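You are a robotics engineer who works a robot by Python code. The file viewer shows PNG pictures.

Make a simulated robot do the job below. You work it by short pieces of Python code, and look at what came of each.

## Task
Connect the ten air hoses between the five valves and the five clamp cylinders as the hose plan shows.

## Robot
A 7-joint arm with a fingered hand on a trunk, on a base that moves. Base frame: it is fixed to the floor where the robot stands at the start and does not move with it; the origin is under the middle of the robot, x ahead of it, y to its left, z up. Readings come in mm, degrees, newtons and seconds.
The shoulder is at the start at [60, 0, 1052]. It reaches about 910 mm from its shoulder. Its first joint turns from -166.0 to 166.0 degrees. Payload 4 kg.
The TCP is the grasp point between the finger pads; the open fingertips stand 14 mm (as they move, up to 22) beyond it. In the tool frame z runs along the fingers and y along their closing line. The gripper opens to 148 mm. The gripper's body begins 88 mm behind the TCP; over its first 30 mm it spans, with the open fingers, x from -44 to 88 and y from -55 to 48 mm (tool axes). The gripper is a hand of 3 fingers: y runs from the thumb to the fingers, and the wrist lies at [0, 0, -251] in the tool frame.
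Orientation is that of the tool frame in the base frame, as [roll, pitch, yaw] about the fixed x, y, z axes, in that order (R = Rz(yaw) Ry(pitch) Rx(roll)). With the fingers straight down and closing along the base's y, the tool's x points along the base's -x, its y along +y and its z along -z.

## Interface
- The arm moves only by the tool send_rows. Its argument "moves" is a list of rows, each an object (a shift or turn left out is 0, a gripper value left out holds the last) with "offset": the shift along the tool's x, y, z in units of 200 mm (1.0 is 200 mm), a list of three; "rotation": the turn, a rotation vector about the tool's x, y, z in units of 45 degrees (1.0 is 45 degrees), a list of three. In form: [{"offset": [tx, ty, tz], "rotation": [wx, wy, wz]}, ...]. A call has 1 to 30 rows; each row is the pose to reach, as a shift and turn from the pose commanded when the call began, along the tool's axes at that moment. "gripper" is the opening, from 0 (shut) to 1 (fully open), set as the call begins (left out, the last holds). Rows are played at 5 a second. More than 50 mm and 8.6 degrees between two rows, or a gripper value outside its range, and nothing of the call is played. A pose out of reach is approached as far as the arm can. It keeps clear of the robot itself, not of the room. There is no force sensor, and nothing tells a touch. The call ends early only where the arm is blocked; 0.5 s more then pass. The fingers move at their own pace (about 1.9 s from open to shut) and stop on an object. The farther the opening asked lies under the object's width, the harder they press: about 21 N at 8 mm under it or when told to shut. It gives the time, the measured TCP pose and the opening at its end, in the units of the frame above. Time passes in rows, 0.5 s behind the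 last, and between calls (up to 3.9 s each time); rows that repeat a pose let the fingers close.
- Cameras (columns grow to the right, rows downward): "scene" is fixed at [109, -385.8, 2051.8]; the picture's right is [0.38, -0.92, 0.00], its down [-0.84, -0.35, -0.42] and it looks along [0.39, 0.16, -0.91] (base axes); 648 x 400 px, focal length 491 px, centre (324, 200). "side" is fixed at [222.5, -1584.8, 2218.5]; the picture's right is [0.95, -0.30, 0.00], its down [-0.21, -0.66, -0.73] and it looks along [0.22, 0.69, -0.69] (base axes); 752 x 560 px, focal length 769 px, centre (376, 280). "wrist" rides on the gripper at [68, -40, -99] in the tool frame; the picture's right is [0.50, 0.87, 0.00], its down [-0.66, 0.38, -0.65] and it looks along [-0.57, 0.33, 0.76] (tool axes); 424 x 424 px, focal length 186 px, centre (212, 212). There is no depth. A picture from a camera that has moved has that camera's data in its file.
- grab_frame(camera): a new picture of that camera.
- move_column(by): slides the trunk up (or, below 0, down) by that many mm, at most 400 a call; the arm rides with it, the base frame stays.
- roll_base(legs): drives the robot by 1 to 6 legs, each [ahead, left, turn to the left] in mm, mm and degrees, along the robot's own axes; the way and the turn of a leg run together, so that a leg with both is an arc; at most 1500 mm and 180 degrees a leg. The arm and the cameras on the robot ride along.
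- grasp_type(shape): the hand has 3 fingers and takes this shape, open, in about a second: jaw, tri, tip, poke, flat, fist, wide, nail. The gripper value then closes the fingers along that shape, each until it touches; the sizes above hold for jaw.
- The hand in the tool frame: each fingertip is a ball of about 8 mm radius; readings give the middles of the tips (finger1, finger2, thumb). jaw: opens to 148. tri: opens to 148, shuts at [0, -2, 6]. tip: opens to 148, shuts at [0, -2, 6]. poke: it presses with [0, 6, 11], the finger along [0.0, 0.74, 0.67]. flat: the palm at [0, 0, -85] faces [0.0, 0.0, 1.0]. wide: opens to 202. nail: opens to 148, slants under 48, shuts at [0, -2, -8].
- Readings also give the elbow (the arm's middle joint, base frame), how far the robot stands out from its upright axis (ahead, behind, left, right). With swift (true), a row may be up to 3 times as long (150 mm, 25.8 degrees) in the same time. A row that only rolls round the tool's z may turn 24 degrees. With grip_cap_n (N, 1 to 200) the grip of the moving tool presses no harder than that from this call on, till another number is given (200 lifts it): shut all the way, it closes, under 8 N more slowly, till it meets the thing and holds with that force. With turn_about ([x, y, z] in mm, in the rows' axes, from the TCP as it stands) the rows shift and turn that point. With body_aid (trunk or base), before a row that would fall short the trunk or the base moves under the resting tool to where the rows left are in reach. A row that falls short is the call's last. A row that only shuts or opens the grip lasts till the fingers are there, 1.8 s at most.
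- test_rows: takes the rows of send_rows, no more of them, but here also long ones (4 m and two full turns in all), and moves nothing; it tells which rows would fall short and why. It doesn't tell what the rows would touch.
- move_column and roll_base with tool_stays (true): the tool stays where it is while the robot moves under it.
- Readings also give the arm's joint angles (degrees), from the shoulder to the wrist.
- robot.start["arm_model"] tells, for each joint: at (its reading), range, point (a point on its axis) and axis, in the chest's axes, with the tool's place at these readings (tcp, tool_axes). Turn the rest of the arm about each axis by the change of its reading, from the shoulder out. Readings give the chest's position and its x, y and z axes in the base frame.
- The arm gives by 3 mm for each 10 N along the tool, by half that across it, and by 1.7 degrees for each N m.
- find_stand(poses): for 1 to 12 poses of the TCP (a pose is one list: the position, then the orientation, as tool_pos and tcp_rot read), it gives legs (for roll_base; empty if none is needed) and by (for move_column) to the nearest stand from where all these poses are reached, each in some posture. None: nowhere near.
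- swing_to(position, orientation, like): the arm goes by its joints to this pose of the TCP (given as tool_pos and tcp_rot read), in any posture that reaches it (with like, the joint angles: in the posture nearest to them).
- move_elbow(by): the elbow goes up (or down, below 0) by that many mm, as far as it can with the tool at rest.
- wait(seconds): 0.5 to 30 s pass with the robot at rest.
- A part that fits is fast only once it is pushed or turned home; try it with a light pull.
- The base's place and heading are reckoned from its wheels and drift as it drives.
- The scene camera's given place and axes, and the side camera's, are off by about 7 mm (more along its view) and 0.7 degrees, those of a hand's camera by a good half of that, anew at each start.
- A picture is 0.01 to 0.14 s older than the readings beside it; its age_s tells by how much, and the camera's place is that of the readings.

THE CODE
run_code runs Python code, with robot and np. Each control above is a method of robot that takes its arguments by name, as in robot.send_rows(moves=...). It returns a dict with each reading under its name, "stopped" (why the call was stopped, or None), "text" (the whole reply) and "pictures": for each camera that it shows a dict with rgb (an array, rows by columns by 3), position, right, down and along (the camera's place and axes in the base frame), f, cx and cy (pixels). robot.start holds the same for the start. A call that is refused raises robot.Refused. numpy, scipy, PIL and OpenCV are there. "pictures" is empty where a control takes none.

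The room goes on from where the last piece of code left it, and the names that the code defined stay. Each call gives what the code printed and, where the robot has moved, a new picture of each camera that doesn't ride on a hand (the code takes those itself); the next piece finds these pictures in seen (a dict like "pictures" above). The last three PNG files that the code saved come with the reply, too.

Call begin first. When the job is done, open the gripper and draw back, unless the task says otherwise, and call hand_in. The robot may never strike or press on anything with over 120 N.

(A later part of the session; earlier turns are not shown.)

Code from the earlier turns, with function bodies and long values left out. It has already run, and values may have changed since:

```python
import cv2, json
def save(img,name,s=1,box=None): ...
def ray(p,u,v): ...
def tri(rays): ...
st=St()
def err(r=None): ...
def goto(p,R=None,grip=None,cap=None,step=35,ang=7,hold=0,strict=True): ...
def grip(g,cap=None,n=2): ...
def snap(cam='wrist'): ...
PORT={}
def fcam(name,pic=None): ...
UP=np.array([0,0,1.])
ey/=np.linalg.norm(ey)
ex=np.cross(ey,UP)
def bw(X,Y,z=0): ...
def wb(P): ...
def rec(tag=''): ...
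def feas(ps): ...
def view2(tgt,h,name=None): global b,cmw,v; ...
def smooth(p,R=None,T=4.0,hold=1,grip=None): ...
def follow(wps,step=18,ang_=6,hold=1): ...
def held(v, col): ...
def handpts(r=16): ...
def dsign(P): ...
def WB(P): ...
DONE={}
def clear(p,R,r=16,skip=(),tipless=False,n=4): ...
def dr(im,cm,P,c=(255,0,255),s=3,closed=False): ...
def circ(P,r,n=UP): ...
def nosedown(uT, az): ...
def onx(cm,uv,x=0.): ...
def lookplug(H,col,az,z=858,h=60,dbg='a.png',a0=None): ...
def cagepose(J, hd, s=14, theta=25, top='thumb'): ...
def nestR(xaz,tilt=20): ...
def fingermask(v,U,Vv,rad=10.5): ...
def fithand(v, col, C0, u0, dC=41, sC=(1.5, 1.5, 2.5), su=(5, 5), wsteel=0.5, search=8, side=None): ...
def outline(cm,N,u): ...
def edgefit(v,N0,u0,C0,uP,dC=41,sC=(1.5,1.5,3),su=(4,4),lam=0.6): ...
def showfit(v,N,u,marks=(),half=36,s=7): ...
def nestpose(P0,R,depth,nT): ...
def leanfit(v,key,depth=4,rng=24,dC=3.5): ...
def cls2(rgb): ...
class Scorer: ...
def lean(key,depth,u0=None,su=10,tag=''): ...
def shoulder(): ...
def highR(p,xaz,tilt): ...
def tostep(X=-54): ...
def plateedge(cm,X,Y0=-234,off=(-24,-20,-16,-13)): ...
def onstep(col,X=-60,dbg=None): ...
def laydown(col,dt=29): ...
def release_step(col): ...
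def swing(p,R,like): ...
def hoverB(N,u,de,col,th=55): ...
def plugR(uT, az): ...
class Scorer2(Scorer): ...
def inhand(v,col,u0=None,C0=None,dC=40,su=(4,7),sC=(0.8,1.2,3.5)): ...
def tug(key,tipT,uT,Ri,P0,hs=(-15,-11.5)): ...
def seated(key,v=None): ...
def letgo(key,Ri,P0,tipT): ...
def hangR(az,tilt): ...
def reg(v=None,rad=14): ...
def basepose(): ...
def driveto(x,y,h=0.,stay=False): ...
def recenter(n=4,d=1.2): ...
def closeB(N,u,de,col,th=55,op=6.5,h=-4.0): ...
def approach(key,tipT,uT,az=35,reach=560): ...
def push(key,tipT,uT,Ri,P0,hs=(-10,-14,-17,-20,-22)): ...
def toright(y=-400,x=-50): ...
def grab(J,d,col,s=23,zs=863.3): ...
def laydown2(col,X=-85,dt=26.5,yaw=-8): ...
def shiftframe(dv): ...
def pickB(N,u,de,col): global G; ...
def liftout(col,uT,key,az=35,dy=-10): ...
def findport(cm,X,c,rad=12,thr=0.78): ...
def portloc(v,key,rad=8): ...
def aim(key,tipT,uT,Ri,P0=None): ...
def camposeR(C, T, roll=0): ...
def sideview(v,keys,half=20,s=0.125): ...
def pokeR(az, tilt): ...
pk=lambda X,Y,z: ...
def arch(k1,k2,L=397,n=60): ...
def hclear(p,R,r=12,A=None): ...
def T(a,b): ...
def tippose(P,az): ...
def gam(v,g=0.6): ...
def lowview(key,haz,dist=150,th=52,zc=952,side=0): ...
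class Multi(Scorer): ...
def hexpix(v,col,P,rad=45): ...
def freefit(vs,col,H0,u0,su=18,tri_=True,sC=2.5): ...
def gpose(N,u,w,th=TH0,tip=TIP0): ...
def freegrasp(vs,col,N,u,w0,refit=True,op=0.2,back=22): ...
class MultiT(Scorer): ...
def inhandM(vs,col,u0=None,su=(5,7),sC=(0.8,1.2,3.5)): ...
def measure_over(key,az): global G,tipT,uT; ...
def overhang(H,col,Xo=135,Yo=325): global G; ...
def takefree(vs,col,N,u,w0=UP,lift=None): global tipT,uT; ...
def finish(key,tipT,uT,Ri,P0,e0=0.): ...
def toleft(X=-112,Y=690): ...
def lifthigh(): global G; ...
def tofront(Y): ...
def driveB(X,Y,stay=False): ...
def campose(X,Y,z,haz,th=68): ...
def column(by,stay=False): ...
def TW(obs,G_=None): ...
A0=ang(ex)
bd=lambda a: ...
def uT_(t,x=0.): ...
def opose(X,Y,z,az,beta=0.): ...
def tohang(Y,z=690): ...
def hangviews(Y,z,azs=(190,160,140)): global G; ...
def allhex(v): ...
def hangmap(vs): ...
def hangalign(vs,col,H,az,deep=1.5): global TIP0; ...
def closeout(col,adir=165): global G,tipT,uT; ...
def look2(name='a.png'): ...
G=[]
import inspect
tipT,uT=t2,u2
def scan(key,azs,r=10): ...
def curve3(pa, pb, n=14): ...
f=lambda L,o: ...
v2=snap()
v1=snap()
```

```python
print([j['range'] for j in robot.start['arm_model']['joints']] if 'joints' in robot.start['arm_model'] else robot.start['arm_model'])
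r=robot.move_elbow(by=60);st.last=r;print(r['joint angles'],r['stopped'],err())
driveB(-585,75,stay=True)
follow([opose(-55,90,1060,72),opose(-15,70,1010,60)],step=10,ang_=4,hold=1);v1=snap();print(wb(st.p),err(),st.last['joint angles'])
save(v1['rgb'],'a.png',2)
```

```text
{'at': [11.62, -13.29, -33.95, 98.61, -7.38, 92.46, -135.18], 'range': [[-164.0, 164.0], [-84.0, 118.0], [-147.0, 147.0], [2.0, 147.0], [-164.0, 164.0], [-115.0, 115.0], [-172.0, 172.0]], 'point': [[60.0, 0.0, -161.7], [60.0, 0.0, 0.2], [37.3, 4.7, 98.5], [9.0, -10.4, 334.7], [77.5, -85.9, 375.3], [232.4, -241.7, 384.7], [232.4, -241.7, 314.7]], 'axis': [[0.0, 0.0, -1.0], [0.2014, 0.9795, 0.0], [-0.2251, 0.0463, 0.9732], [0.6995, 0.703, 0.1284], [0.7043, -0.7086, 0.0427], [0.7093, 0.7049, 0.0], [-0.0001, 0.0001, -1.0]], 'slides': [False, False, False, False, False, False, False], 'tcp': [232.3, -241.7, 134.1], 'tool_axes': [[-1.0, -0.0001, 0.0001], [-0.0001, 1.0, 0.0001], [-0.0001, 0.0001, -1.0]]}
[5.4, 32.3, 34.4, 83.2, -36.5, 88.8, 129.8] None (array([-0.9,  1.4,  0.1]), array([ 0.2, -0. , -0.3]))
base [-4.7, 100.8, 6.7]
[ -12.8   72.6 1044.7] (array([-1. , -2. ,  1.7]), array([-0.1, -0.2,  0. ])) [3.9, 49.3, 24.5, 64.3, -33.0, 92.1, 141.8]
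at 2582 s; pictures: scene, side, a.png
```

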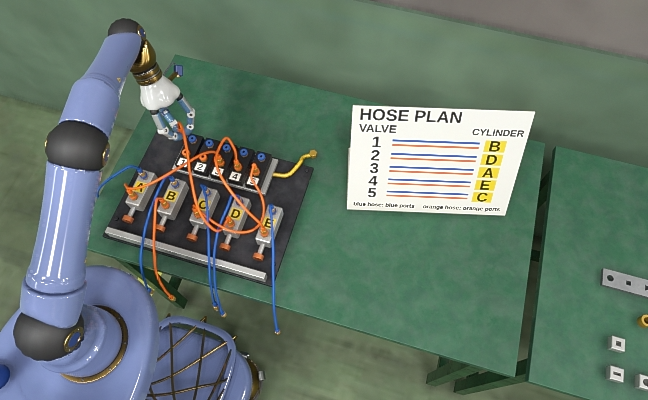

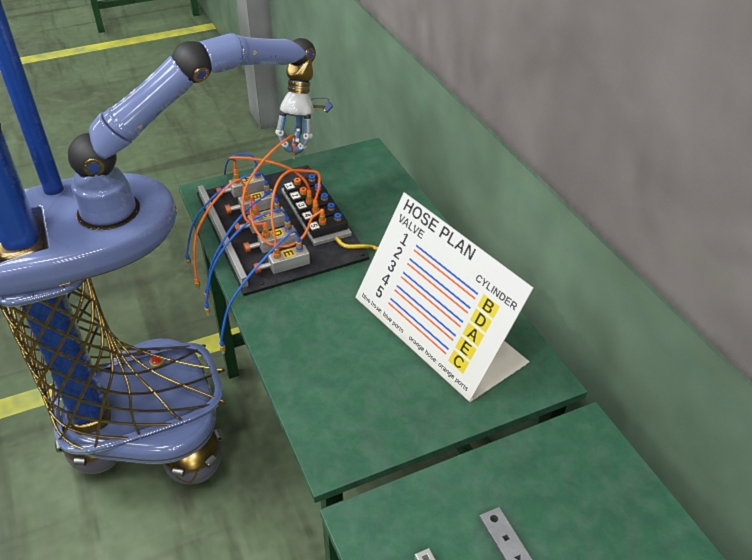

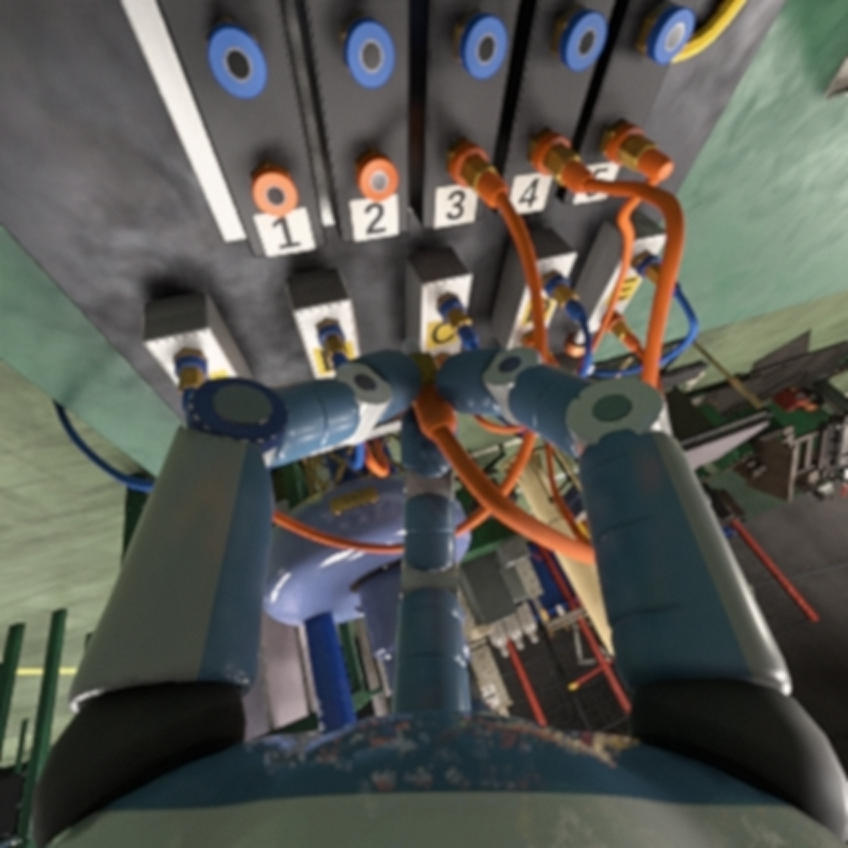

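```python
recenter();reg(rad=24)
key='2o';az=55+A0
goto(*tippose(PORT[key]+UP*32,az),step=8,hold=1)
t2,u2,im=measure_over(key,az);print(tipT,uT,t2,u2);save(im,'b.png');save(G[-1]['rgb'],'a.png',2)
```

```text
recenter [ 0.4 -0.9  0.9] [-0.09, 0.09, 0.01]
reg n 7 [ 3.1  0.3 -0.5] [0.01, 0.1, -0.13] T -0.84 [-15.8  27.6   0. ]
mean err [-0.1  1.4 -0.1]
inhand tip [ 2.3 -8.2 34.6] u [0.09, -0.29, 0.95] x [-1.6 -2.4 -4.1  1.5  8.6] score 70
[  1.7 -11.9  32.8] [ 0.1 -0.4  0.9] [ 2.3 -8.2 34.6] [ 0.1 -0.3  1. ]
at 2591 s; pictures: scene, side, b.png, a.png
```

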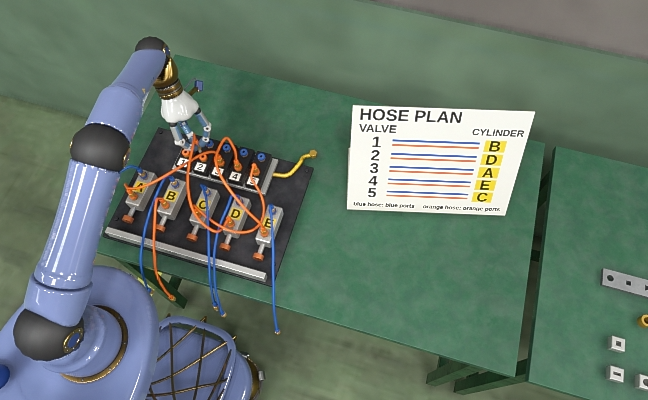

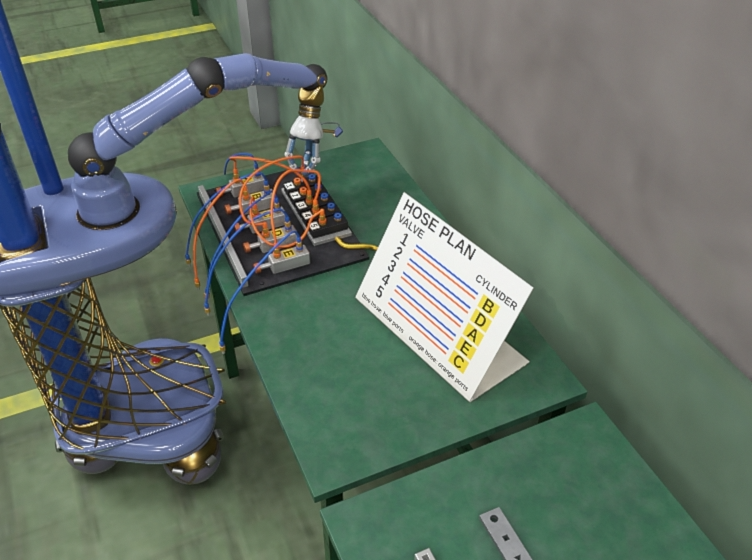

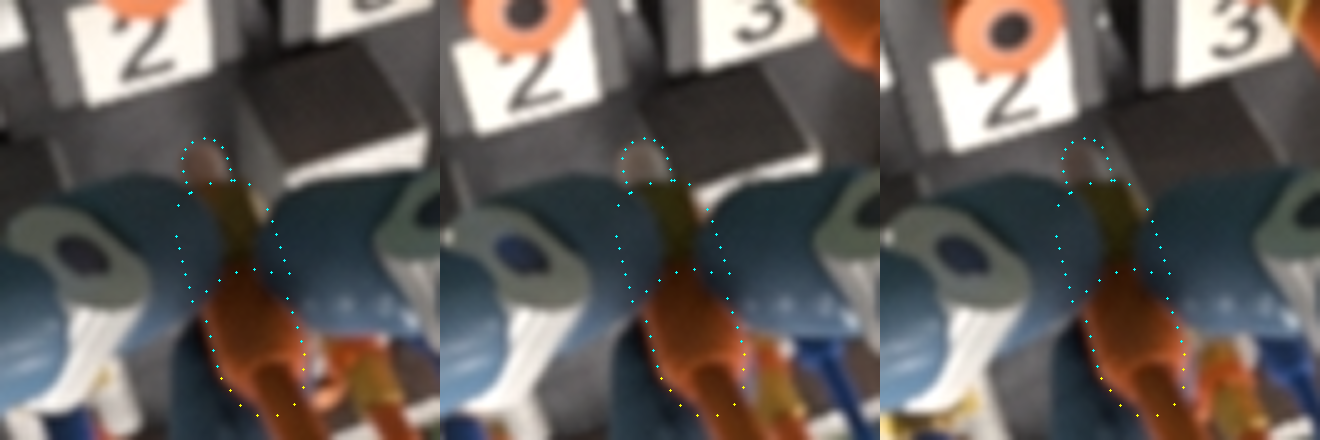

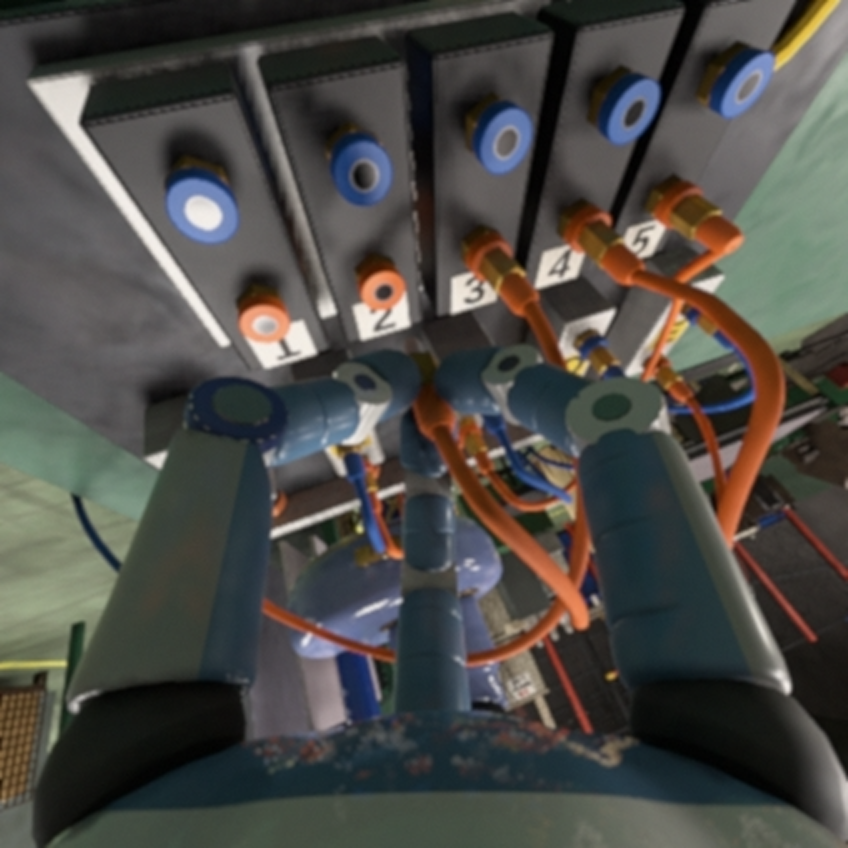

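```python
tipT,uT=t2,u2;Ri=plugR(uT,az);P0,ims=aim(key,tipT,uT,Ri);save(np.hstack(ims),'b.png');print(err())
```

```text
+3 gap 17.3 tips [[10.9, 6.3, 4.0], [-9.3, 5.0, 2.5], [-0.6, -12.3, 3.8]] e [-0.3 -0.1 -1.1] tipz [950.7 953.4 946.5]
port [-0.8  1.1  0.4] [-0.3  0.9 -0.1] 6
-2 gap 17.3 tips [[8.4, 6.2, 3.0], [-9.3, 5.0, 2.5], [-0.6, -12.3, 3.8]] e [-0.8  1.  -0.4] tipz [947.7 949.3 942.4]
-6 gap 17.5 tips [[8.4, 6.2, 3.0], [-9.3, 5.0, 2.5], [-0.6, -12.3, 3.8]] e [-0.8  0.4  1.1] tipz [945.2 946.8 939.9]
(array([-0.8,  0.4,  1.1]), array([-0.1, -0.6,  0.3]))
at 2596 s; pictures: scene, side, b.png
```

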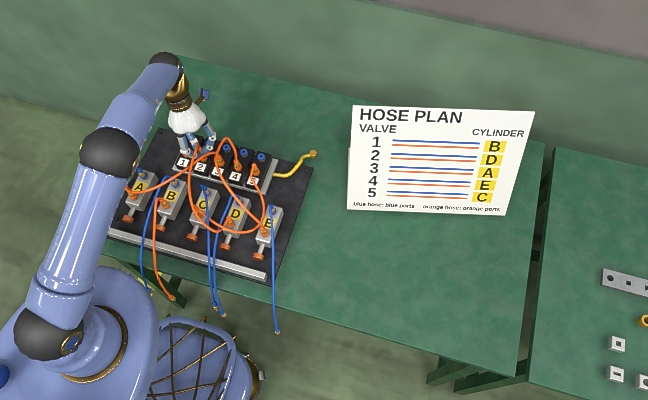

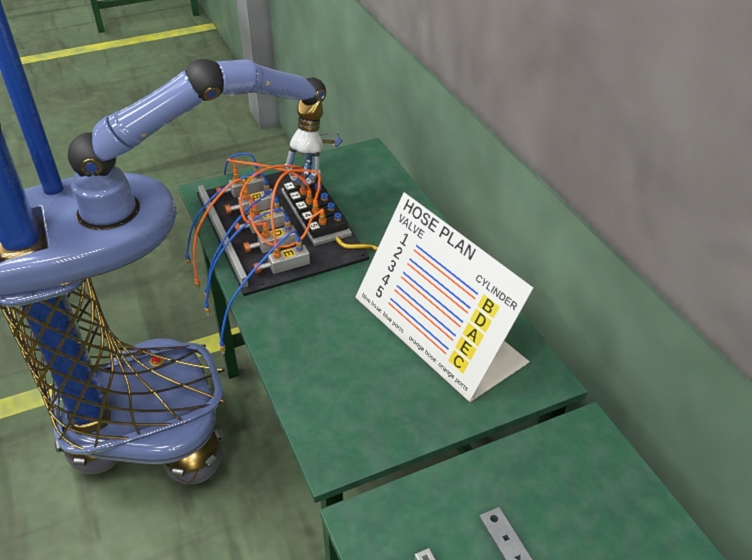

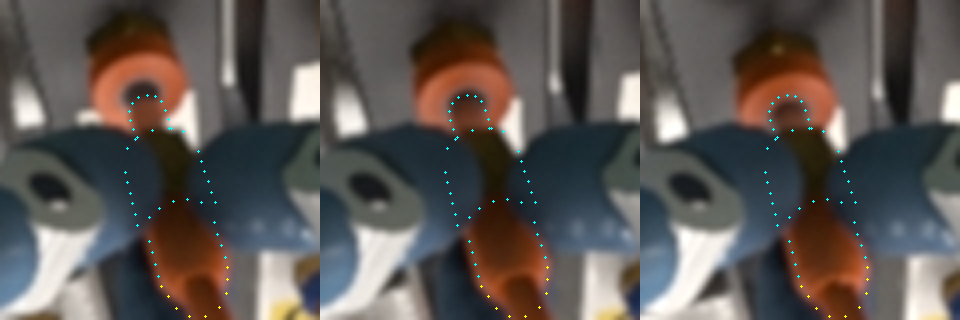

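```python
def letgo2(key,Ri,P0,tipT,d=16):
    goto(P0-UP*d-Ri@tipT,Ri,step=2,hold=0);grip(0.17,n=4)
    goto(st.p-Ri[:,2]*22-Ri[:,1]*3,Ri,step=6,hold=2);dp,im=seated(key);DONE[key]=1;v1=snap()
    goto(st.p-Ri[:,2]*25-Ri[:,1]*8,Ri,step=10,hold=1);v2=snap()
    save(np.hstack([v1['rgb'],v2['rgb']]),'c.png',1.6);return im
def finish2(key,tipT,uT,Ri,P0):
    ims,D=push(key,tipT,uT,Ri,P0,hs=(-10,-14,-17,-20,-22,-24));ok=False
    if D[-1][1]<7.5 and D[-1][2]<20: i2,D=push(key,tipT,uT,Ri,P0,hs=(-26,));ims+=i2
    ims=ims[-4:]
    if D[-1][2]>14.5:
        d=min(D[-1][2],20)
        for h in(-d-2,-d+2,-d+4,-d+5.5):
            i2=tug(key,tipT,uT,Ri,P0,hs=(h,))
            if err()[0][2]<-2: ok=True;break
        ims+=i2
        if ok: ims.append(letgo2(key,Ri,P0,tipT,d-1))
    save(np.hstack([cv2.resize(i,(200,200)) for i in ims]),'a.png',1.0);print('LATCHED' if ok else 'CHECK');return ok
finish2(key,tipT,uT,Ri,P0)
```

```text
cmd,lag,depth [(-10, np.float64(0.5), np.float64(9.5)), (-14, np.float64(3.3), np.float64(10.7)), (-17, np.float64(4.4), np.float64(12.6)), (-20, np.float64(3.8), np.float64(16.2)), (-22, np.float64(5.6), np.float64(16.4)), (-24, np.float64(6.4), np.float64(17.6))] gap 17.4
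cmd,lag,depth [(-26, np.float64(8.0), np.float64(18.0))] gap 17.7
-20.0 gap 17.8 tips [[9.3, 6.9, 3.3], [-9.2, 5.9, 3.3], [0.6, -10.9, 3.4]] e [-0.3  1.1  2.5] tipz [932.4 933.8 928. ]
-16.0 gap 17.4 tips [[9.3, 6.9, 3.3], [-9.2, 5.9, 3.3], [0.6, -10.9, 3.4]] e [ 0.3  1.  -0.5] tipz [933.4 934.8 929. ]
-14.0 gap 17.0 tips [[9.3, 6.9, 3.3], [-10.6, 5.4, 2.0], [0.6, -10.9, 3.4]] e [ 0.7  1.  -2. ] tipz [933.9 936.6 929.5]
seated depth 15.0 score 38 4
LATCHED
at 2609 s; pictures: scene, side, c.png, a.png
```

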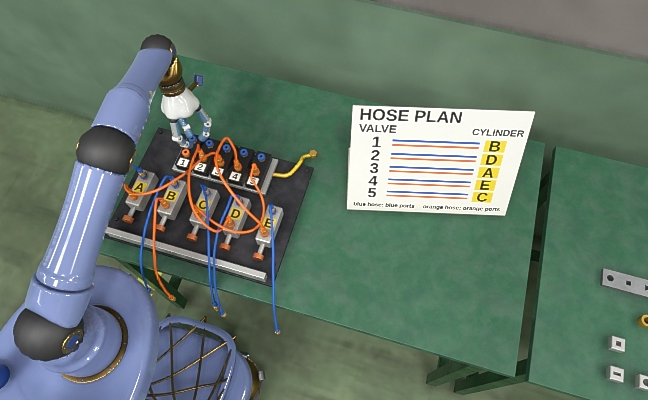

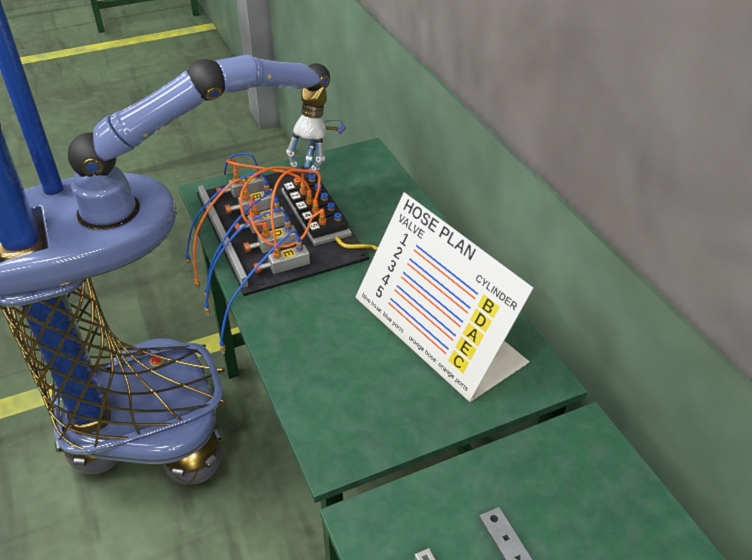

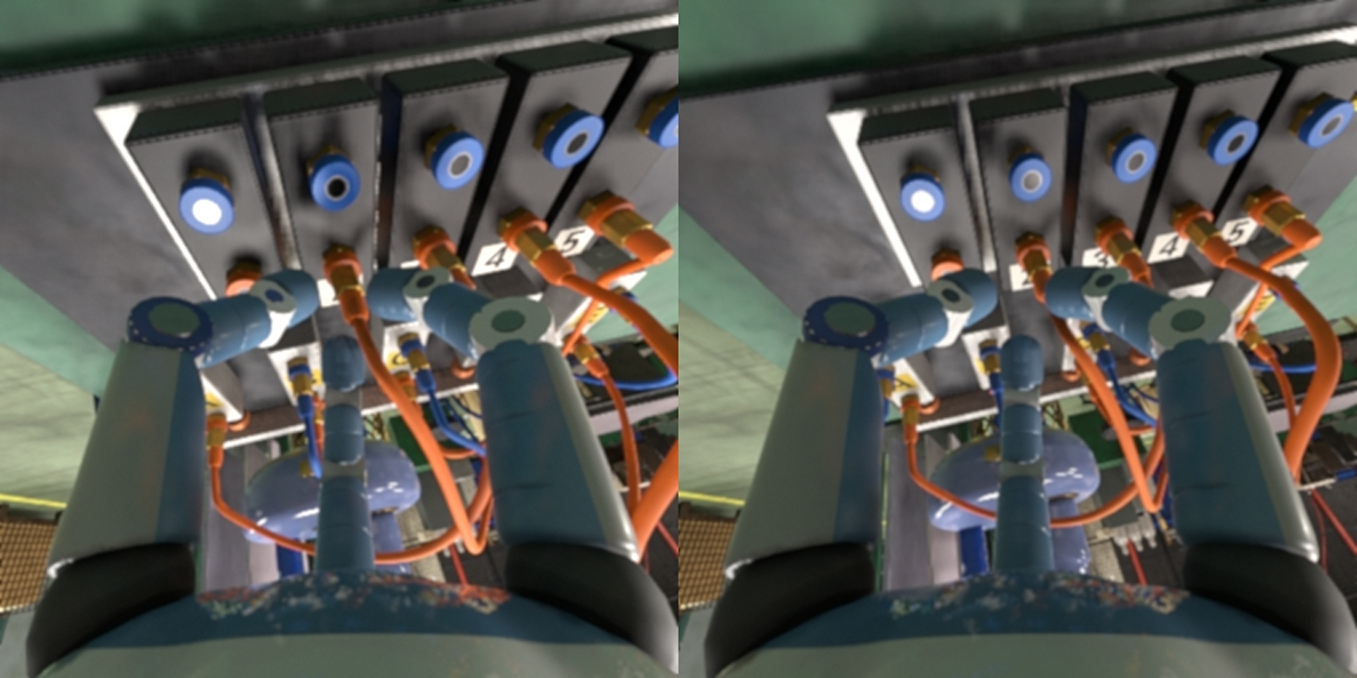

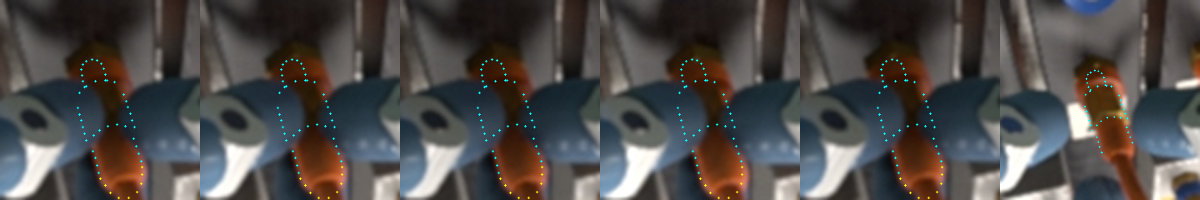

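```python
grip(0.27,n=2)
goto(st.p+UP*50+ey*8,Ri,step=10,hold=1);v1=snap()
goto(st.p+UP*55-ex*15+ey*10,Ri,step=10,hold=1);v2=snap();print(wb(st.p),err(),st.last['joint angles'])
save(np.hstack([v1['rgb'],v2['rgb']]),'a.png',1.6)
```

```text
[   4.4   87.3 1081.5] (array([-1. ,  3.1, -2. ]), array([ 0.2, -0.1,  0.2])) [7.3, 48.8, 28.9, 57.8, -27.7, 94.6, 142.6]
at 2613 s; pictures: scene, side, a.png
```

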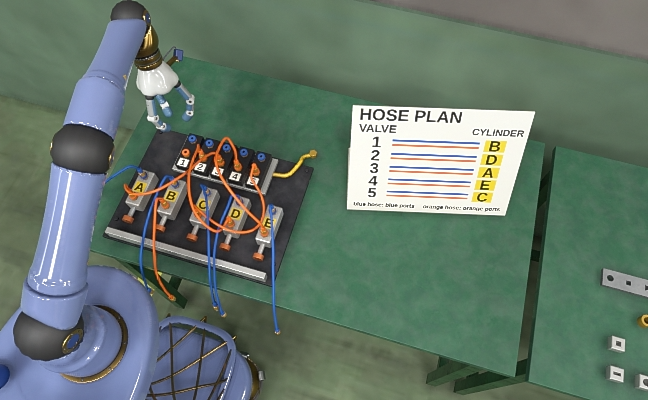

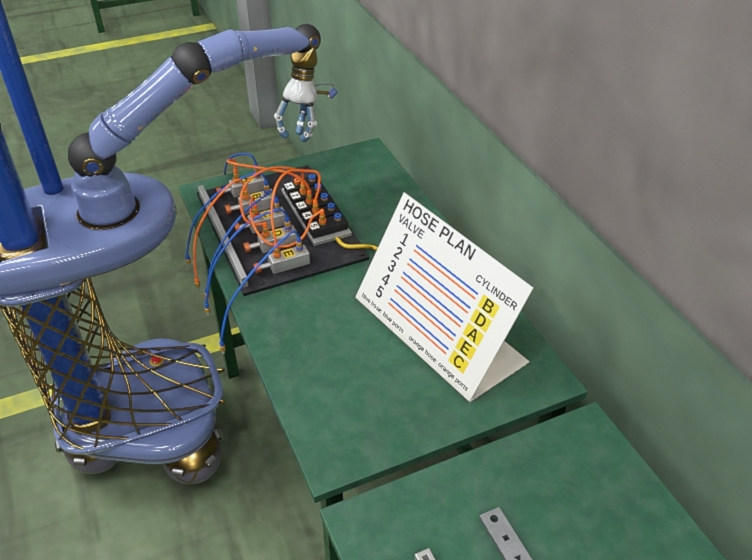

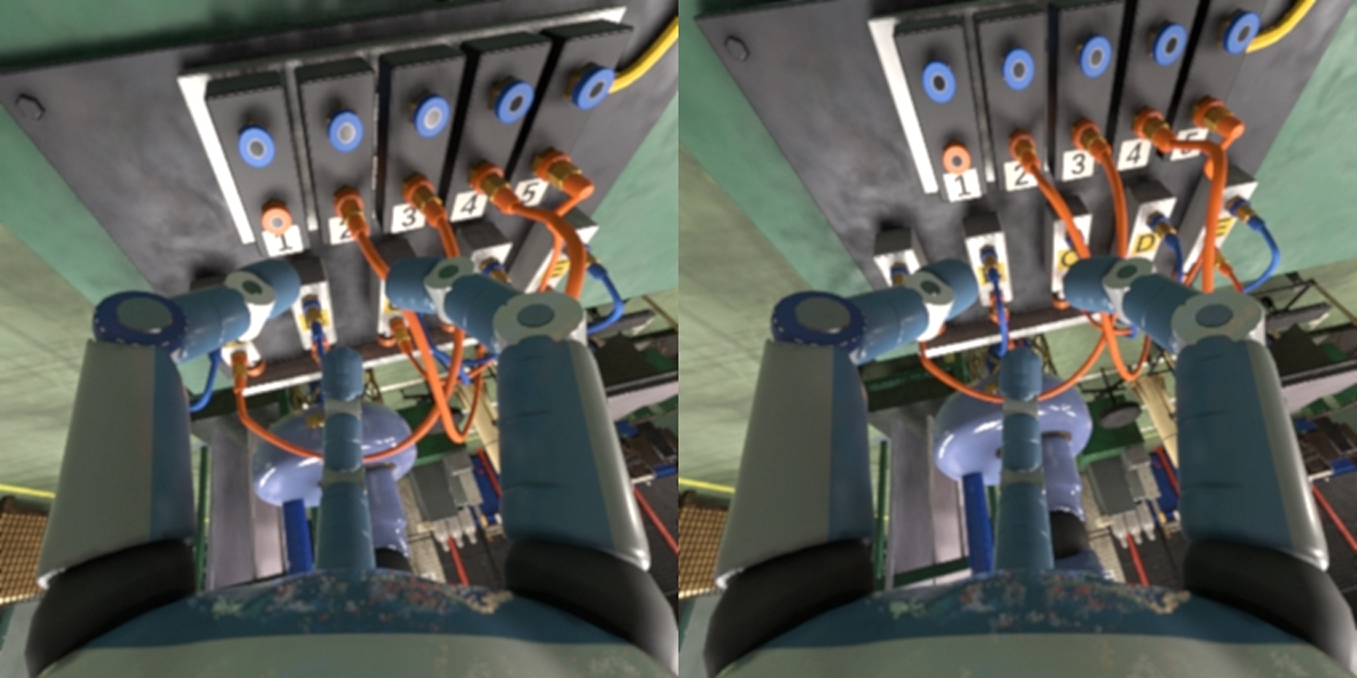

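```python
follow([(bw(-70,90,1170),hangR(A0+80,15))],step=15,hold=0)
tohang(80)
hangviews(70,680);hangmap(G)
```

```text
base [-425.6, 55.4, 6.4]
column [-289.0, 301.0] [17.7, 20.9, 23.2, 129.3, -95.1, 16.4, 105.9] [-468.3   59.3  692.8]
recenter [-0.8 -1.  -0.9] [0.03, 0.05, 0.0]
v gap 29.7 tips [[18.8, 10.9, 5.7], [-19.9, 12.1, 6.4], [-0.2, -23.3, 5.9]] e [-2.2  2.5  0.5] tipz [702.1 702.2 682.3]
v gap 29.7 tips [[18.8, 10.9, 5.7], [-19.9, 12.1, 6.4], [-0.2, -23.3, 5.9]] e [-0.2  0.9 -0.1] tipz [706.5 706.5 686.8]
NOT MOVED: would fall short: row 3 (row 3: joint 7 at its end (1 is at the shoulder); short by 4.0 mm and 2.0 degrees; another posture of the arm reaches the last pose; with body_aid the robot looks for a place from which the rows are in reach)
Traceback (most recent call last):
  File "code306", line 3, in <module>
    hangviews(70,680);hangmap(G)
    ~~~~~~~~~^^^^^^^^
  File "code275", line 9, in hangviews
    goto(bw(X,Y+dY,z+dz),hangR(A0+a,35),step=20,hold=2);rec('v')
    ~~~~^^^^^^^^^^^^^^^^^^^^^^^^^^^^^^^^^^^^^^^^^^^^^^^
  File "code4", line 39, in goto
    return play(ps+[ps[-1]]*hold,grip,cap,strict)
  File "code34", line 8, in play
    print('NOT MOVED:',t.split('\n')[0]);raise Short()
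                                         ^^^^^^^^^^^^^
Short
at 2631 s; pictures: scene, side
```

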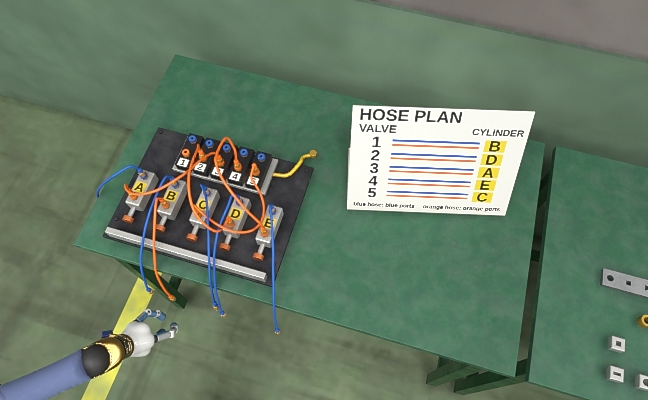

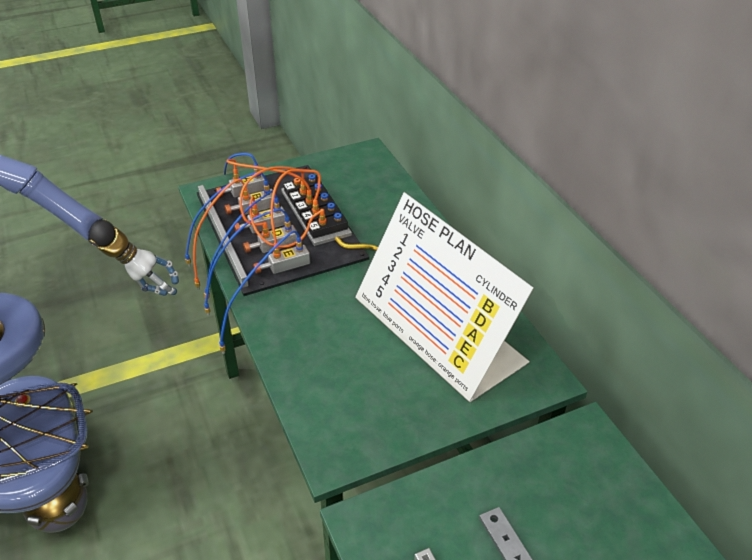

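```python
print(st.last['joint angles'])
goto(bw(-430,40,715),hangR(A0+190,28),step=15,hold=0);print(st.last['joint angles'])
goto(bw(-420,50,700),hangR(A0+215,30),step=15,hold=2);rec('v');print(st.last['joint angles'])
save(np.hstack([g['rgb'] for g in G]),'a.png',1.15);hangmap(G)
```

```text
[-40.4, 31.6, -46.4, 119.2, -115.4, -9.8, 142.5]
[-21.0, 26.1, -34.6, 115.3, -120.9, -26.8, 110.8]
v gap 29.7 tips [[18.8, 10.9, 5.7], [-19.9, 12.1, 6.4], [-0.2, -23.3, 5.9]] e [-2.  -1.3 -0.5] tipz [699.9 699.9 682.9]
[-7.9, 30.6, -25.6, 109.3, -116.9, -39.3, 81.7]
('b', [-339.0, -88.0, 753.0], 0.0, (0, 1))
('o', [-339.0, 65.0, 661.0], 0.5, (0, 1))
('o', [-340.0, 65.0, 662.0], 0.8, (1, 2))
('o', [-327.0, 66.0, 656.0], 0.1, (0, 2))
('b', [-344.0, 111.0, 719.0], 0.6, (0, 1))
at 2634 s; pictures: scene, side, a.png
```

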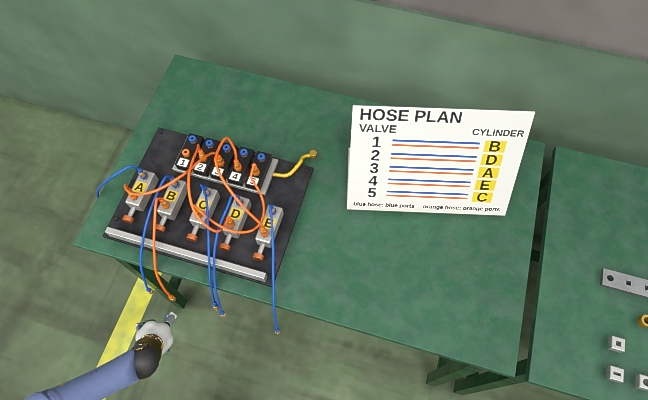

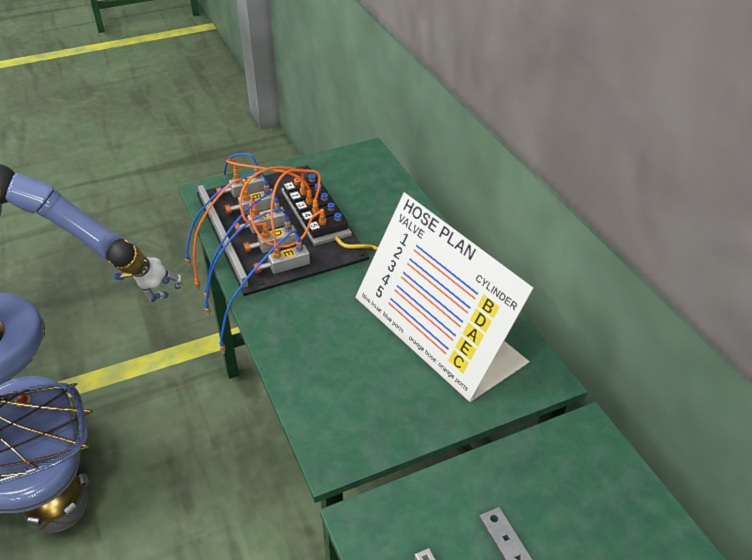

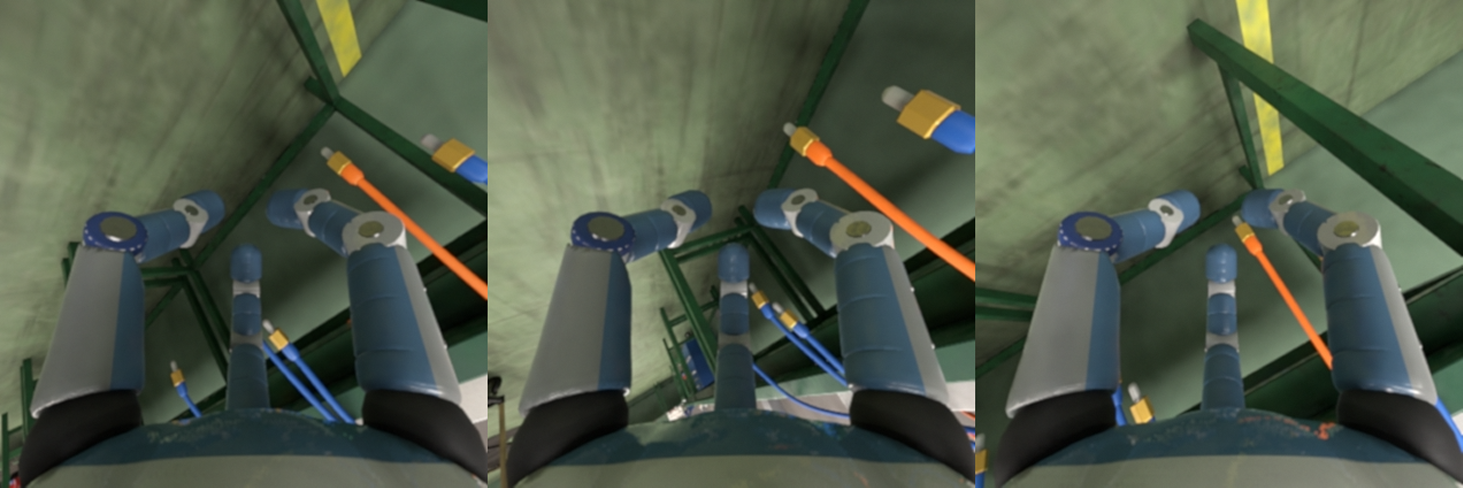

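```python
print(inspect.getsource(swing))
VS=G[:3]
goto(bw(-540,40,700),hangR(A0+205,18),step=20,hold=0);j=st.last['joint angles'];print(j)
swing(st.p,st.R,[j[0],j[1],j[2],j[3],j[4]+180,-j[5],j[6]-180]);print(st.last['joint angles'],wb(st.p))
```

```text
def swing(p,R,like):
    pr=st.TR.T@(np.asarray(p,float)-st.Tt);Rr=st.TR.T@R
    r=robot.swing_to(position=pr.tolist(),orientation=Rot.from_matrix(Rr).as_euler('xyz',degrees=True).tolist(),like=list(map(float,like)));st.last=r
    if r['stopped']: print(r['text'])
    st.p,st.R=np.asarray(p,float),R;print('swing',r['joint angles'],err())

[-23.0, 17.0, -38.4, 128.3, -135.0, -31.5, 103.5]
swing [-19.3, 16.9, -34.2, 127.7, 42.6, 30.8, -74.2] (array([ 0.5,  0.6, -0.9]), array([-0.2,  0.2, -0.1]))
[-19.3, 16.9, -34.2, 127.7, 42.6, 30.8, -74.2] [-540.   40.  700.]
at 2639 s; pictures: scene, side
```

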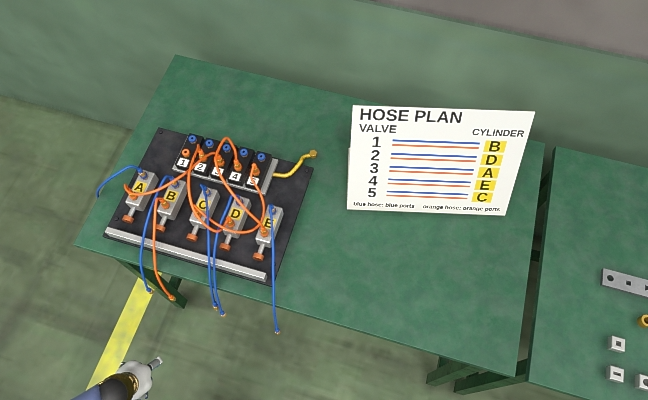

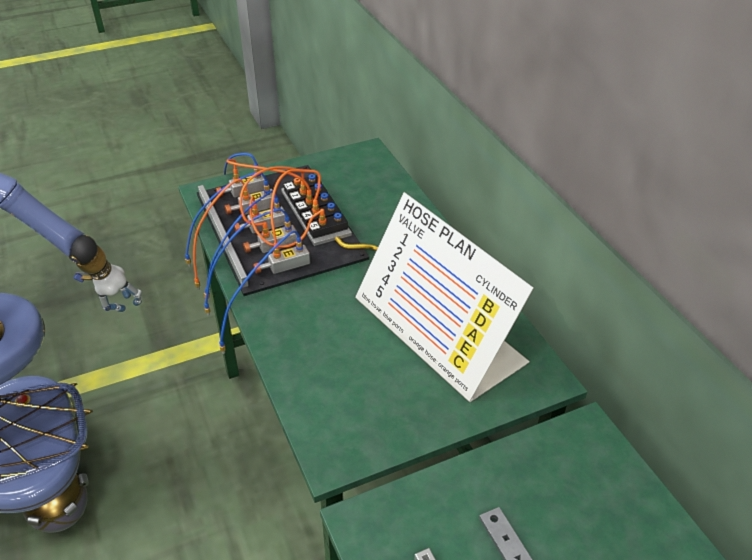

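```python
goto(bw(-440,30,700),hangR(A0+212,32),step=15,hold=1);recenter();G=list(VS)
N,u=hangalign(VS,'o',bw(-339.5,65,661.5),212,deep=2.0);print(st.last['joint angles'])
```

```text
recenter [ 0.7 -0.1 -0.7] [-0.08, -0.06, 0.15]
free tip [-340.2   65.1  641.5] az 179.9 dip 87.0 x [ 0.5 -0.   2.9  3.  -0. ] score 221
[-342.    62.6  676.1] [('bench', -8.8), ('plate', 70.5)]
near gap 29.7 tips [[18.8, 10.9, 5.7], [-19.9, 12.1, 6.4], [-0.2, -23.3, 5.9]] e [-1.4  0.7 -0.6] tipz [677.8 676.4 659.6]
free tip [-340.    65.2  641.7] az 174.0 dip 87.5 x [ 0.   0.   0.2 -0.5  0.3] score 280
at gap 29.7 tips [[18.8, 10.9, 5.7], [-19.9, 12.1, 6.4], [-0.2, -23.3, 5.9]] e [ 0.3 -0.3 -0.3] tipz [677.5 676.  658.9]
at [  1.3 -14.6  31.5] [-0.01, -0.52, 0.85] [ 1.5  0.1 -0.1 -0.5  1.4] 85
at2 gap 29.7 tips [[18.8, 10.9, 5.7], [-19.9, 12.1, 6.4], [-0.2, -23.3, 5.9]] e [-0.6 -0.3 -0.8] tipz [677.2 675.7 658.6]
[-6.3, 42.6, -22.6, 92.6, 63.5, 41.2, -88.2]
at 2649 s; pictures: scene, side, b.png, c.png, a.png
```

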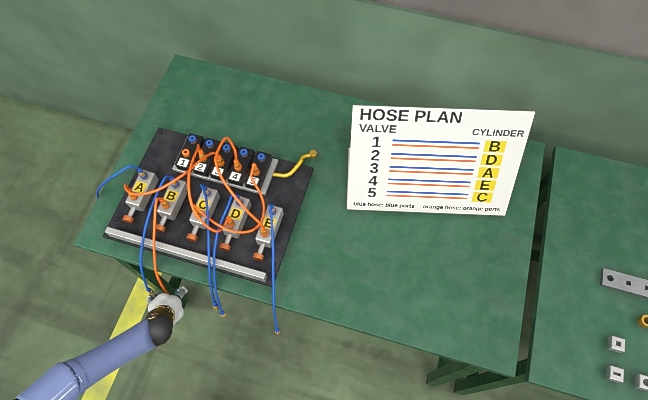

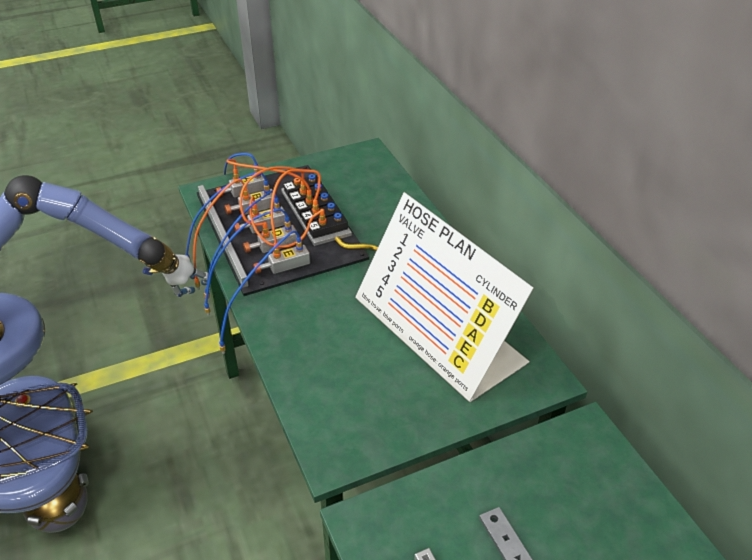

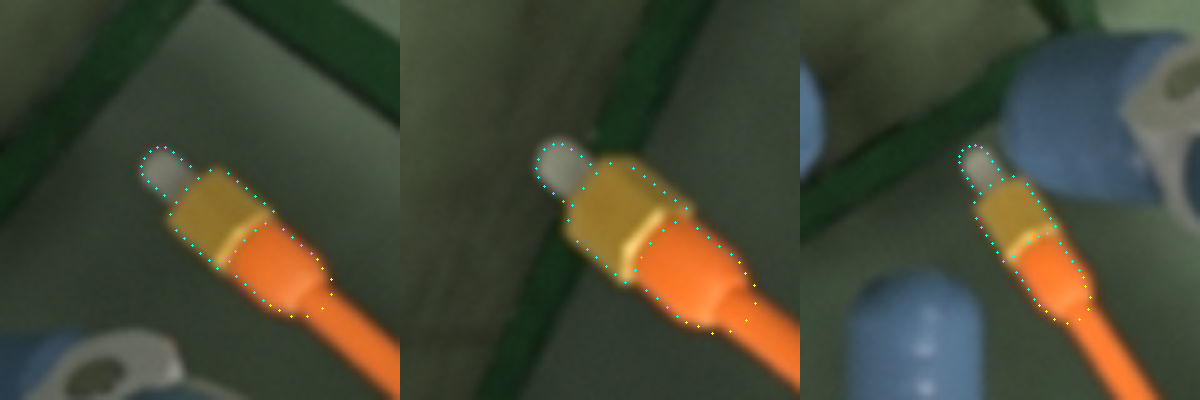

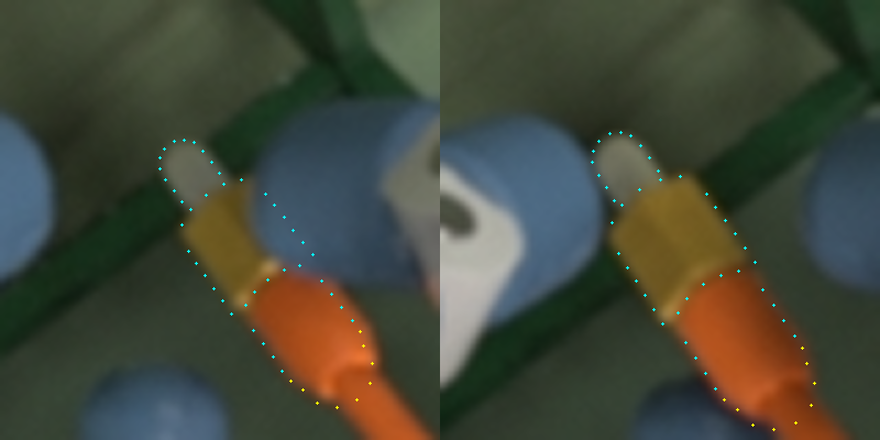

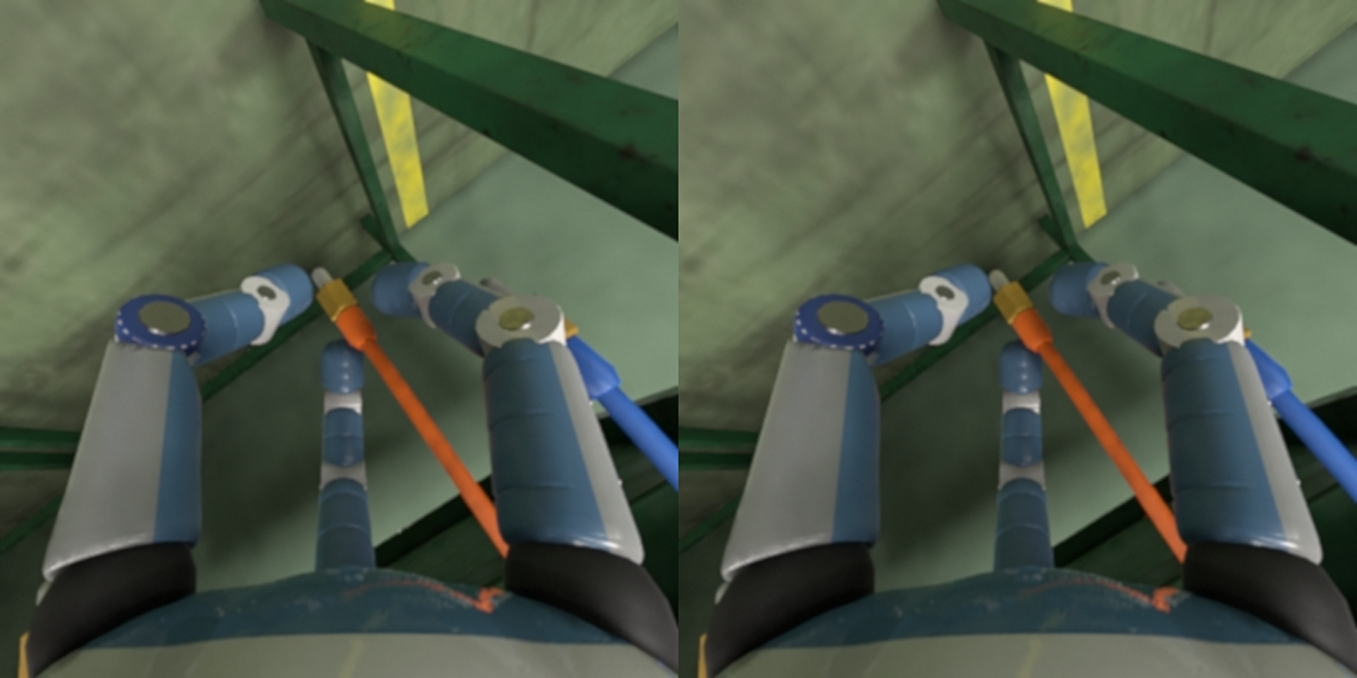

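```python
closeout('o',195)
```

```text
shut gap 17.7 tips [[11.1, 4.6, 2.4], [-10.2, 5.6, 2.7], [0.3, -10.9, 3.4]] e [-0.7 -0.3 -0.8] tipz [676.4 675.9 667.2]
out gap 17.5 tips [[9.0, 4.8, 3.3], [-10.2, 4.5, 3.9], [0.3, -10.9, 3.4]] e [-1.4 -0.1  2. ] tipz [753.5 752.1 745. ]
inhand tip [-0.6 -8.3 35.8] u [0.02, -0.29, 0.96] x [-0.7 -1.  -3.5  1.   7. ] score 42
at 2655 s; pictures: scene, side, b.png, a.png
```

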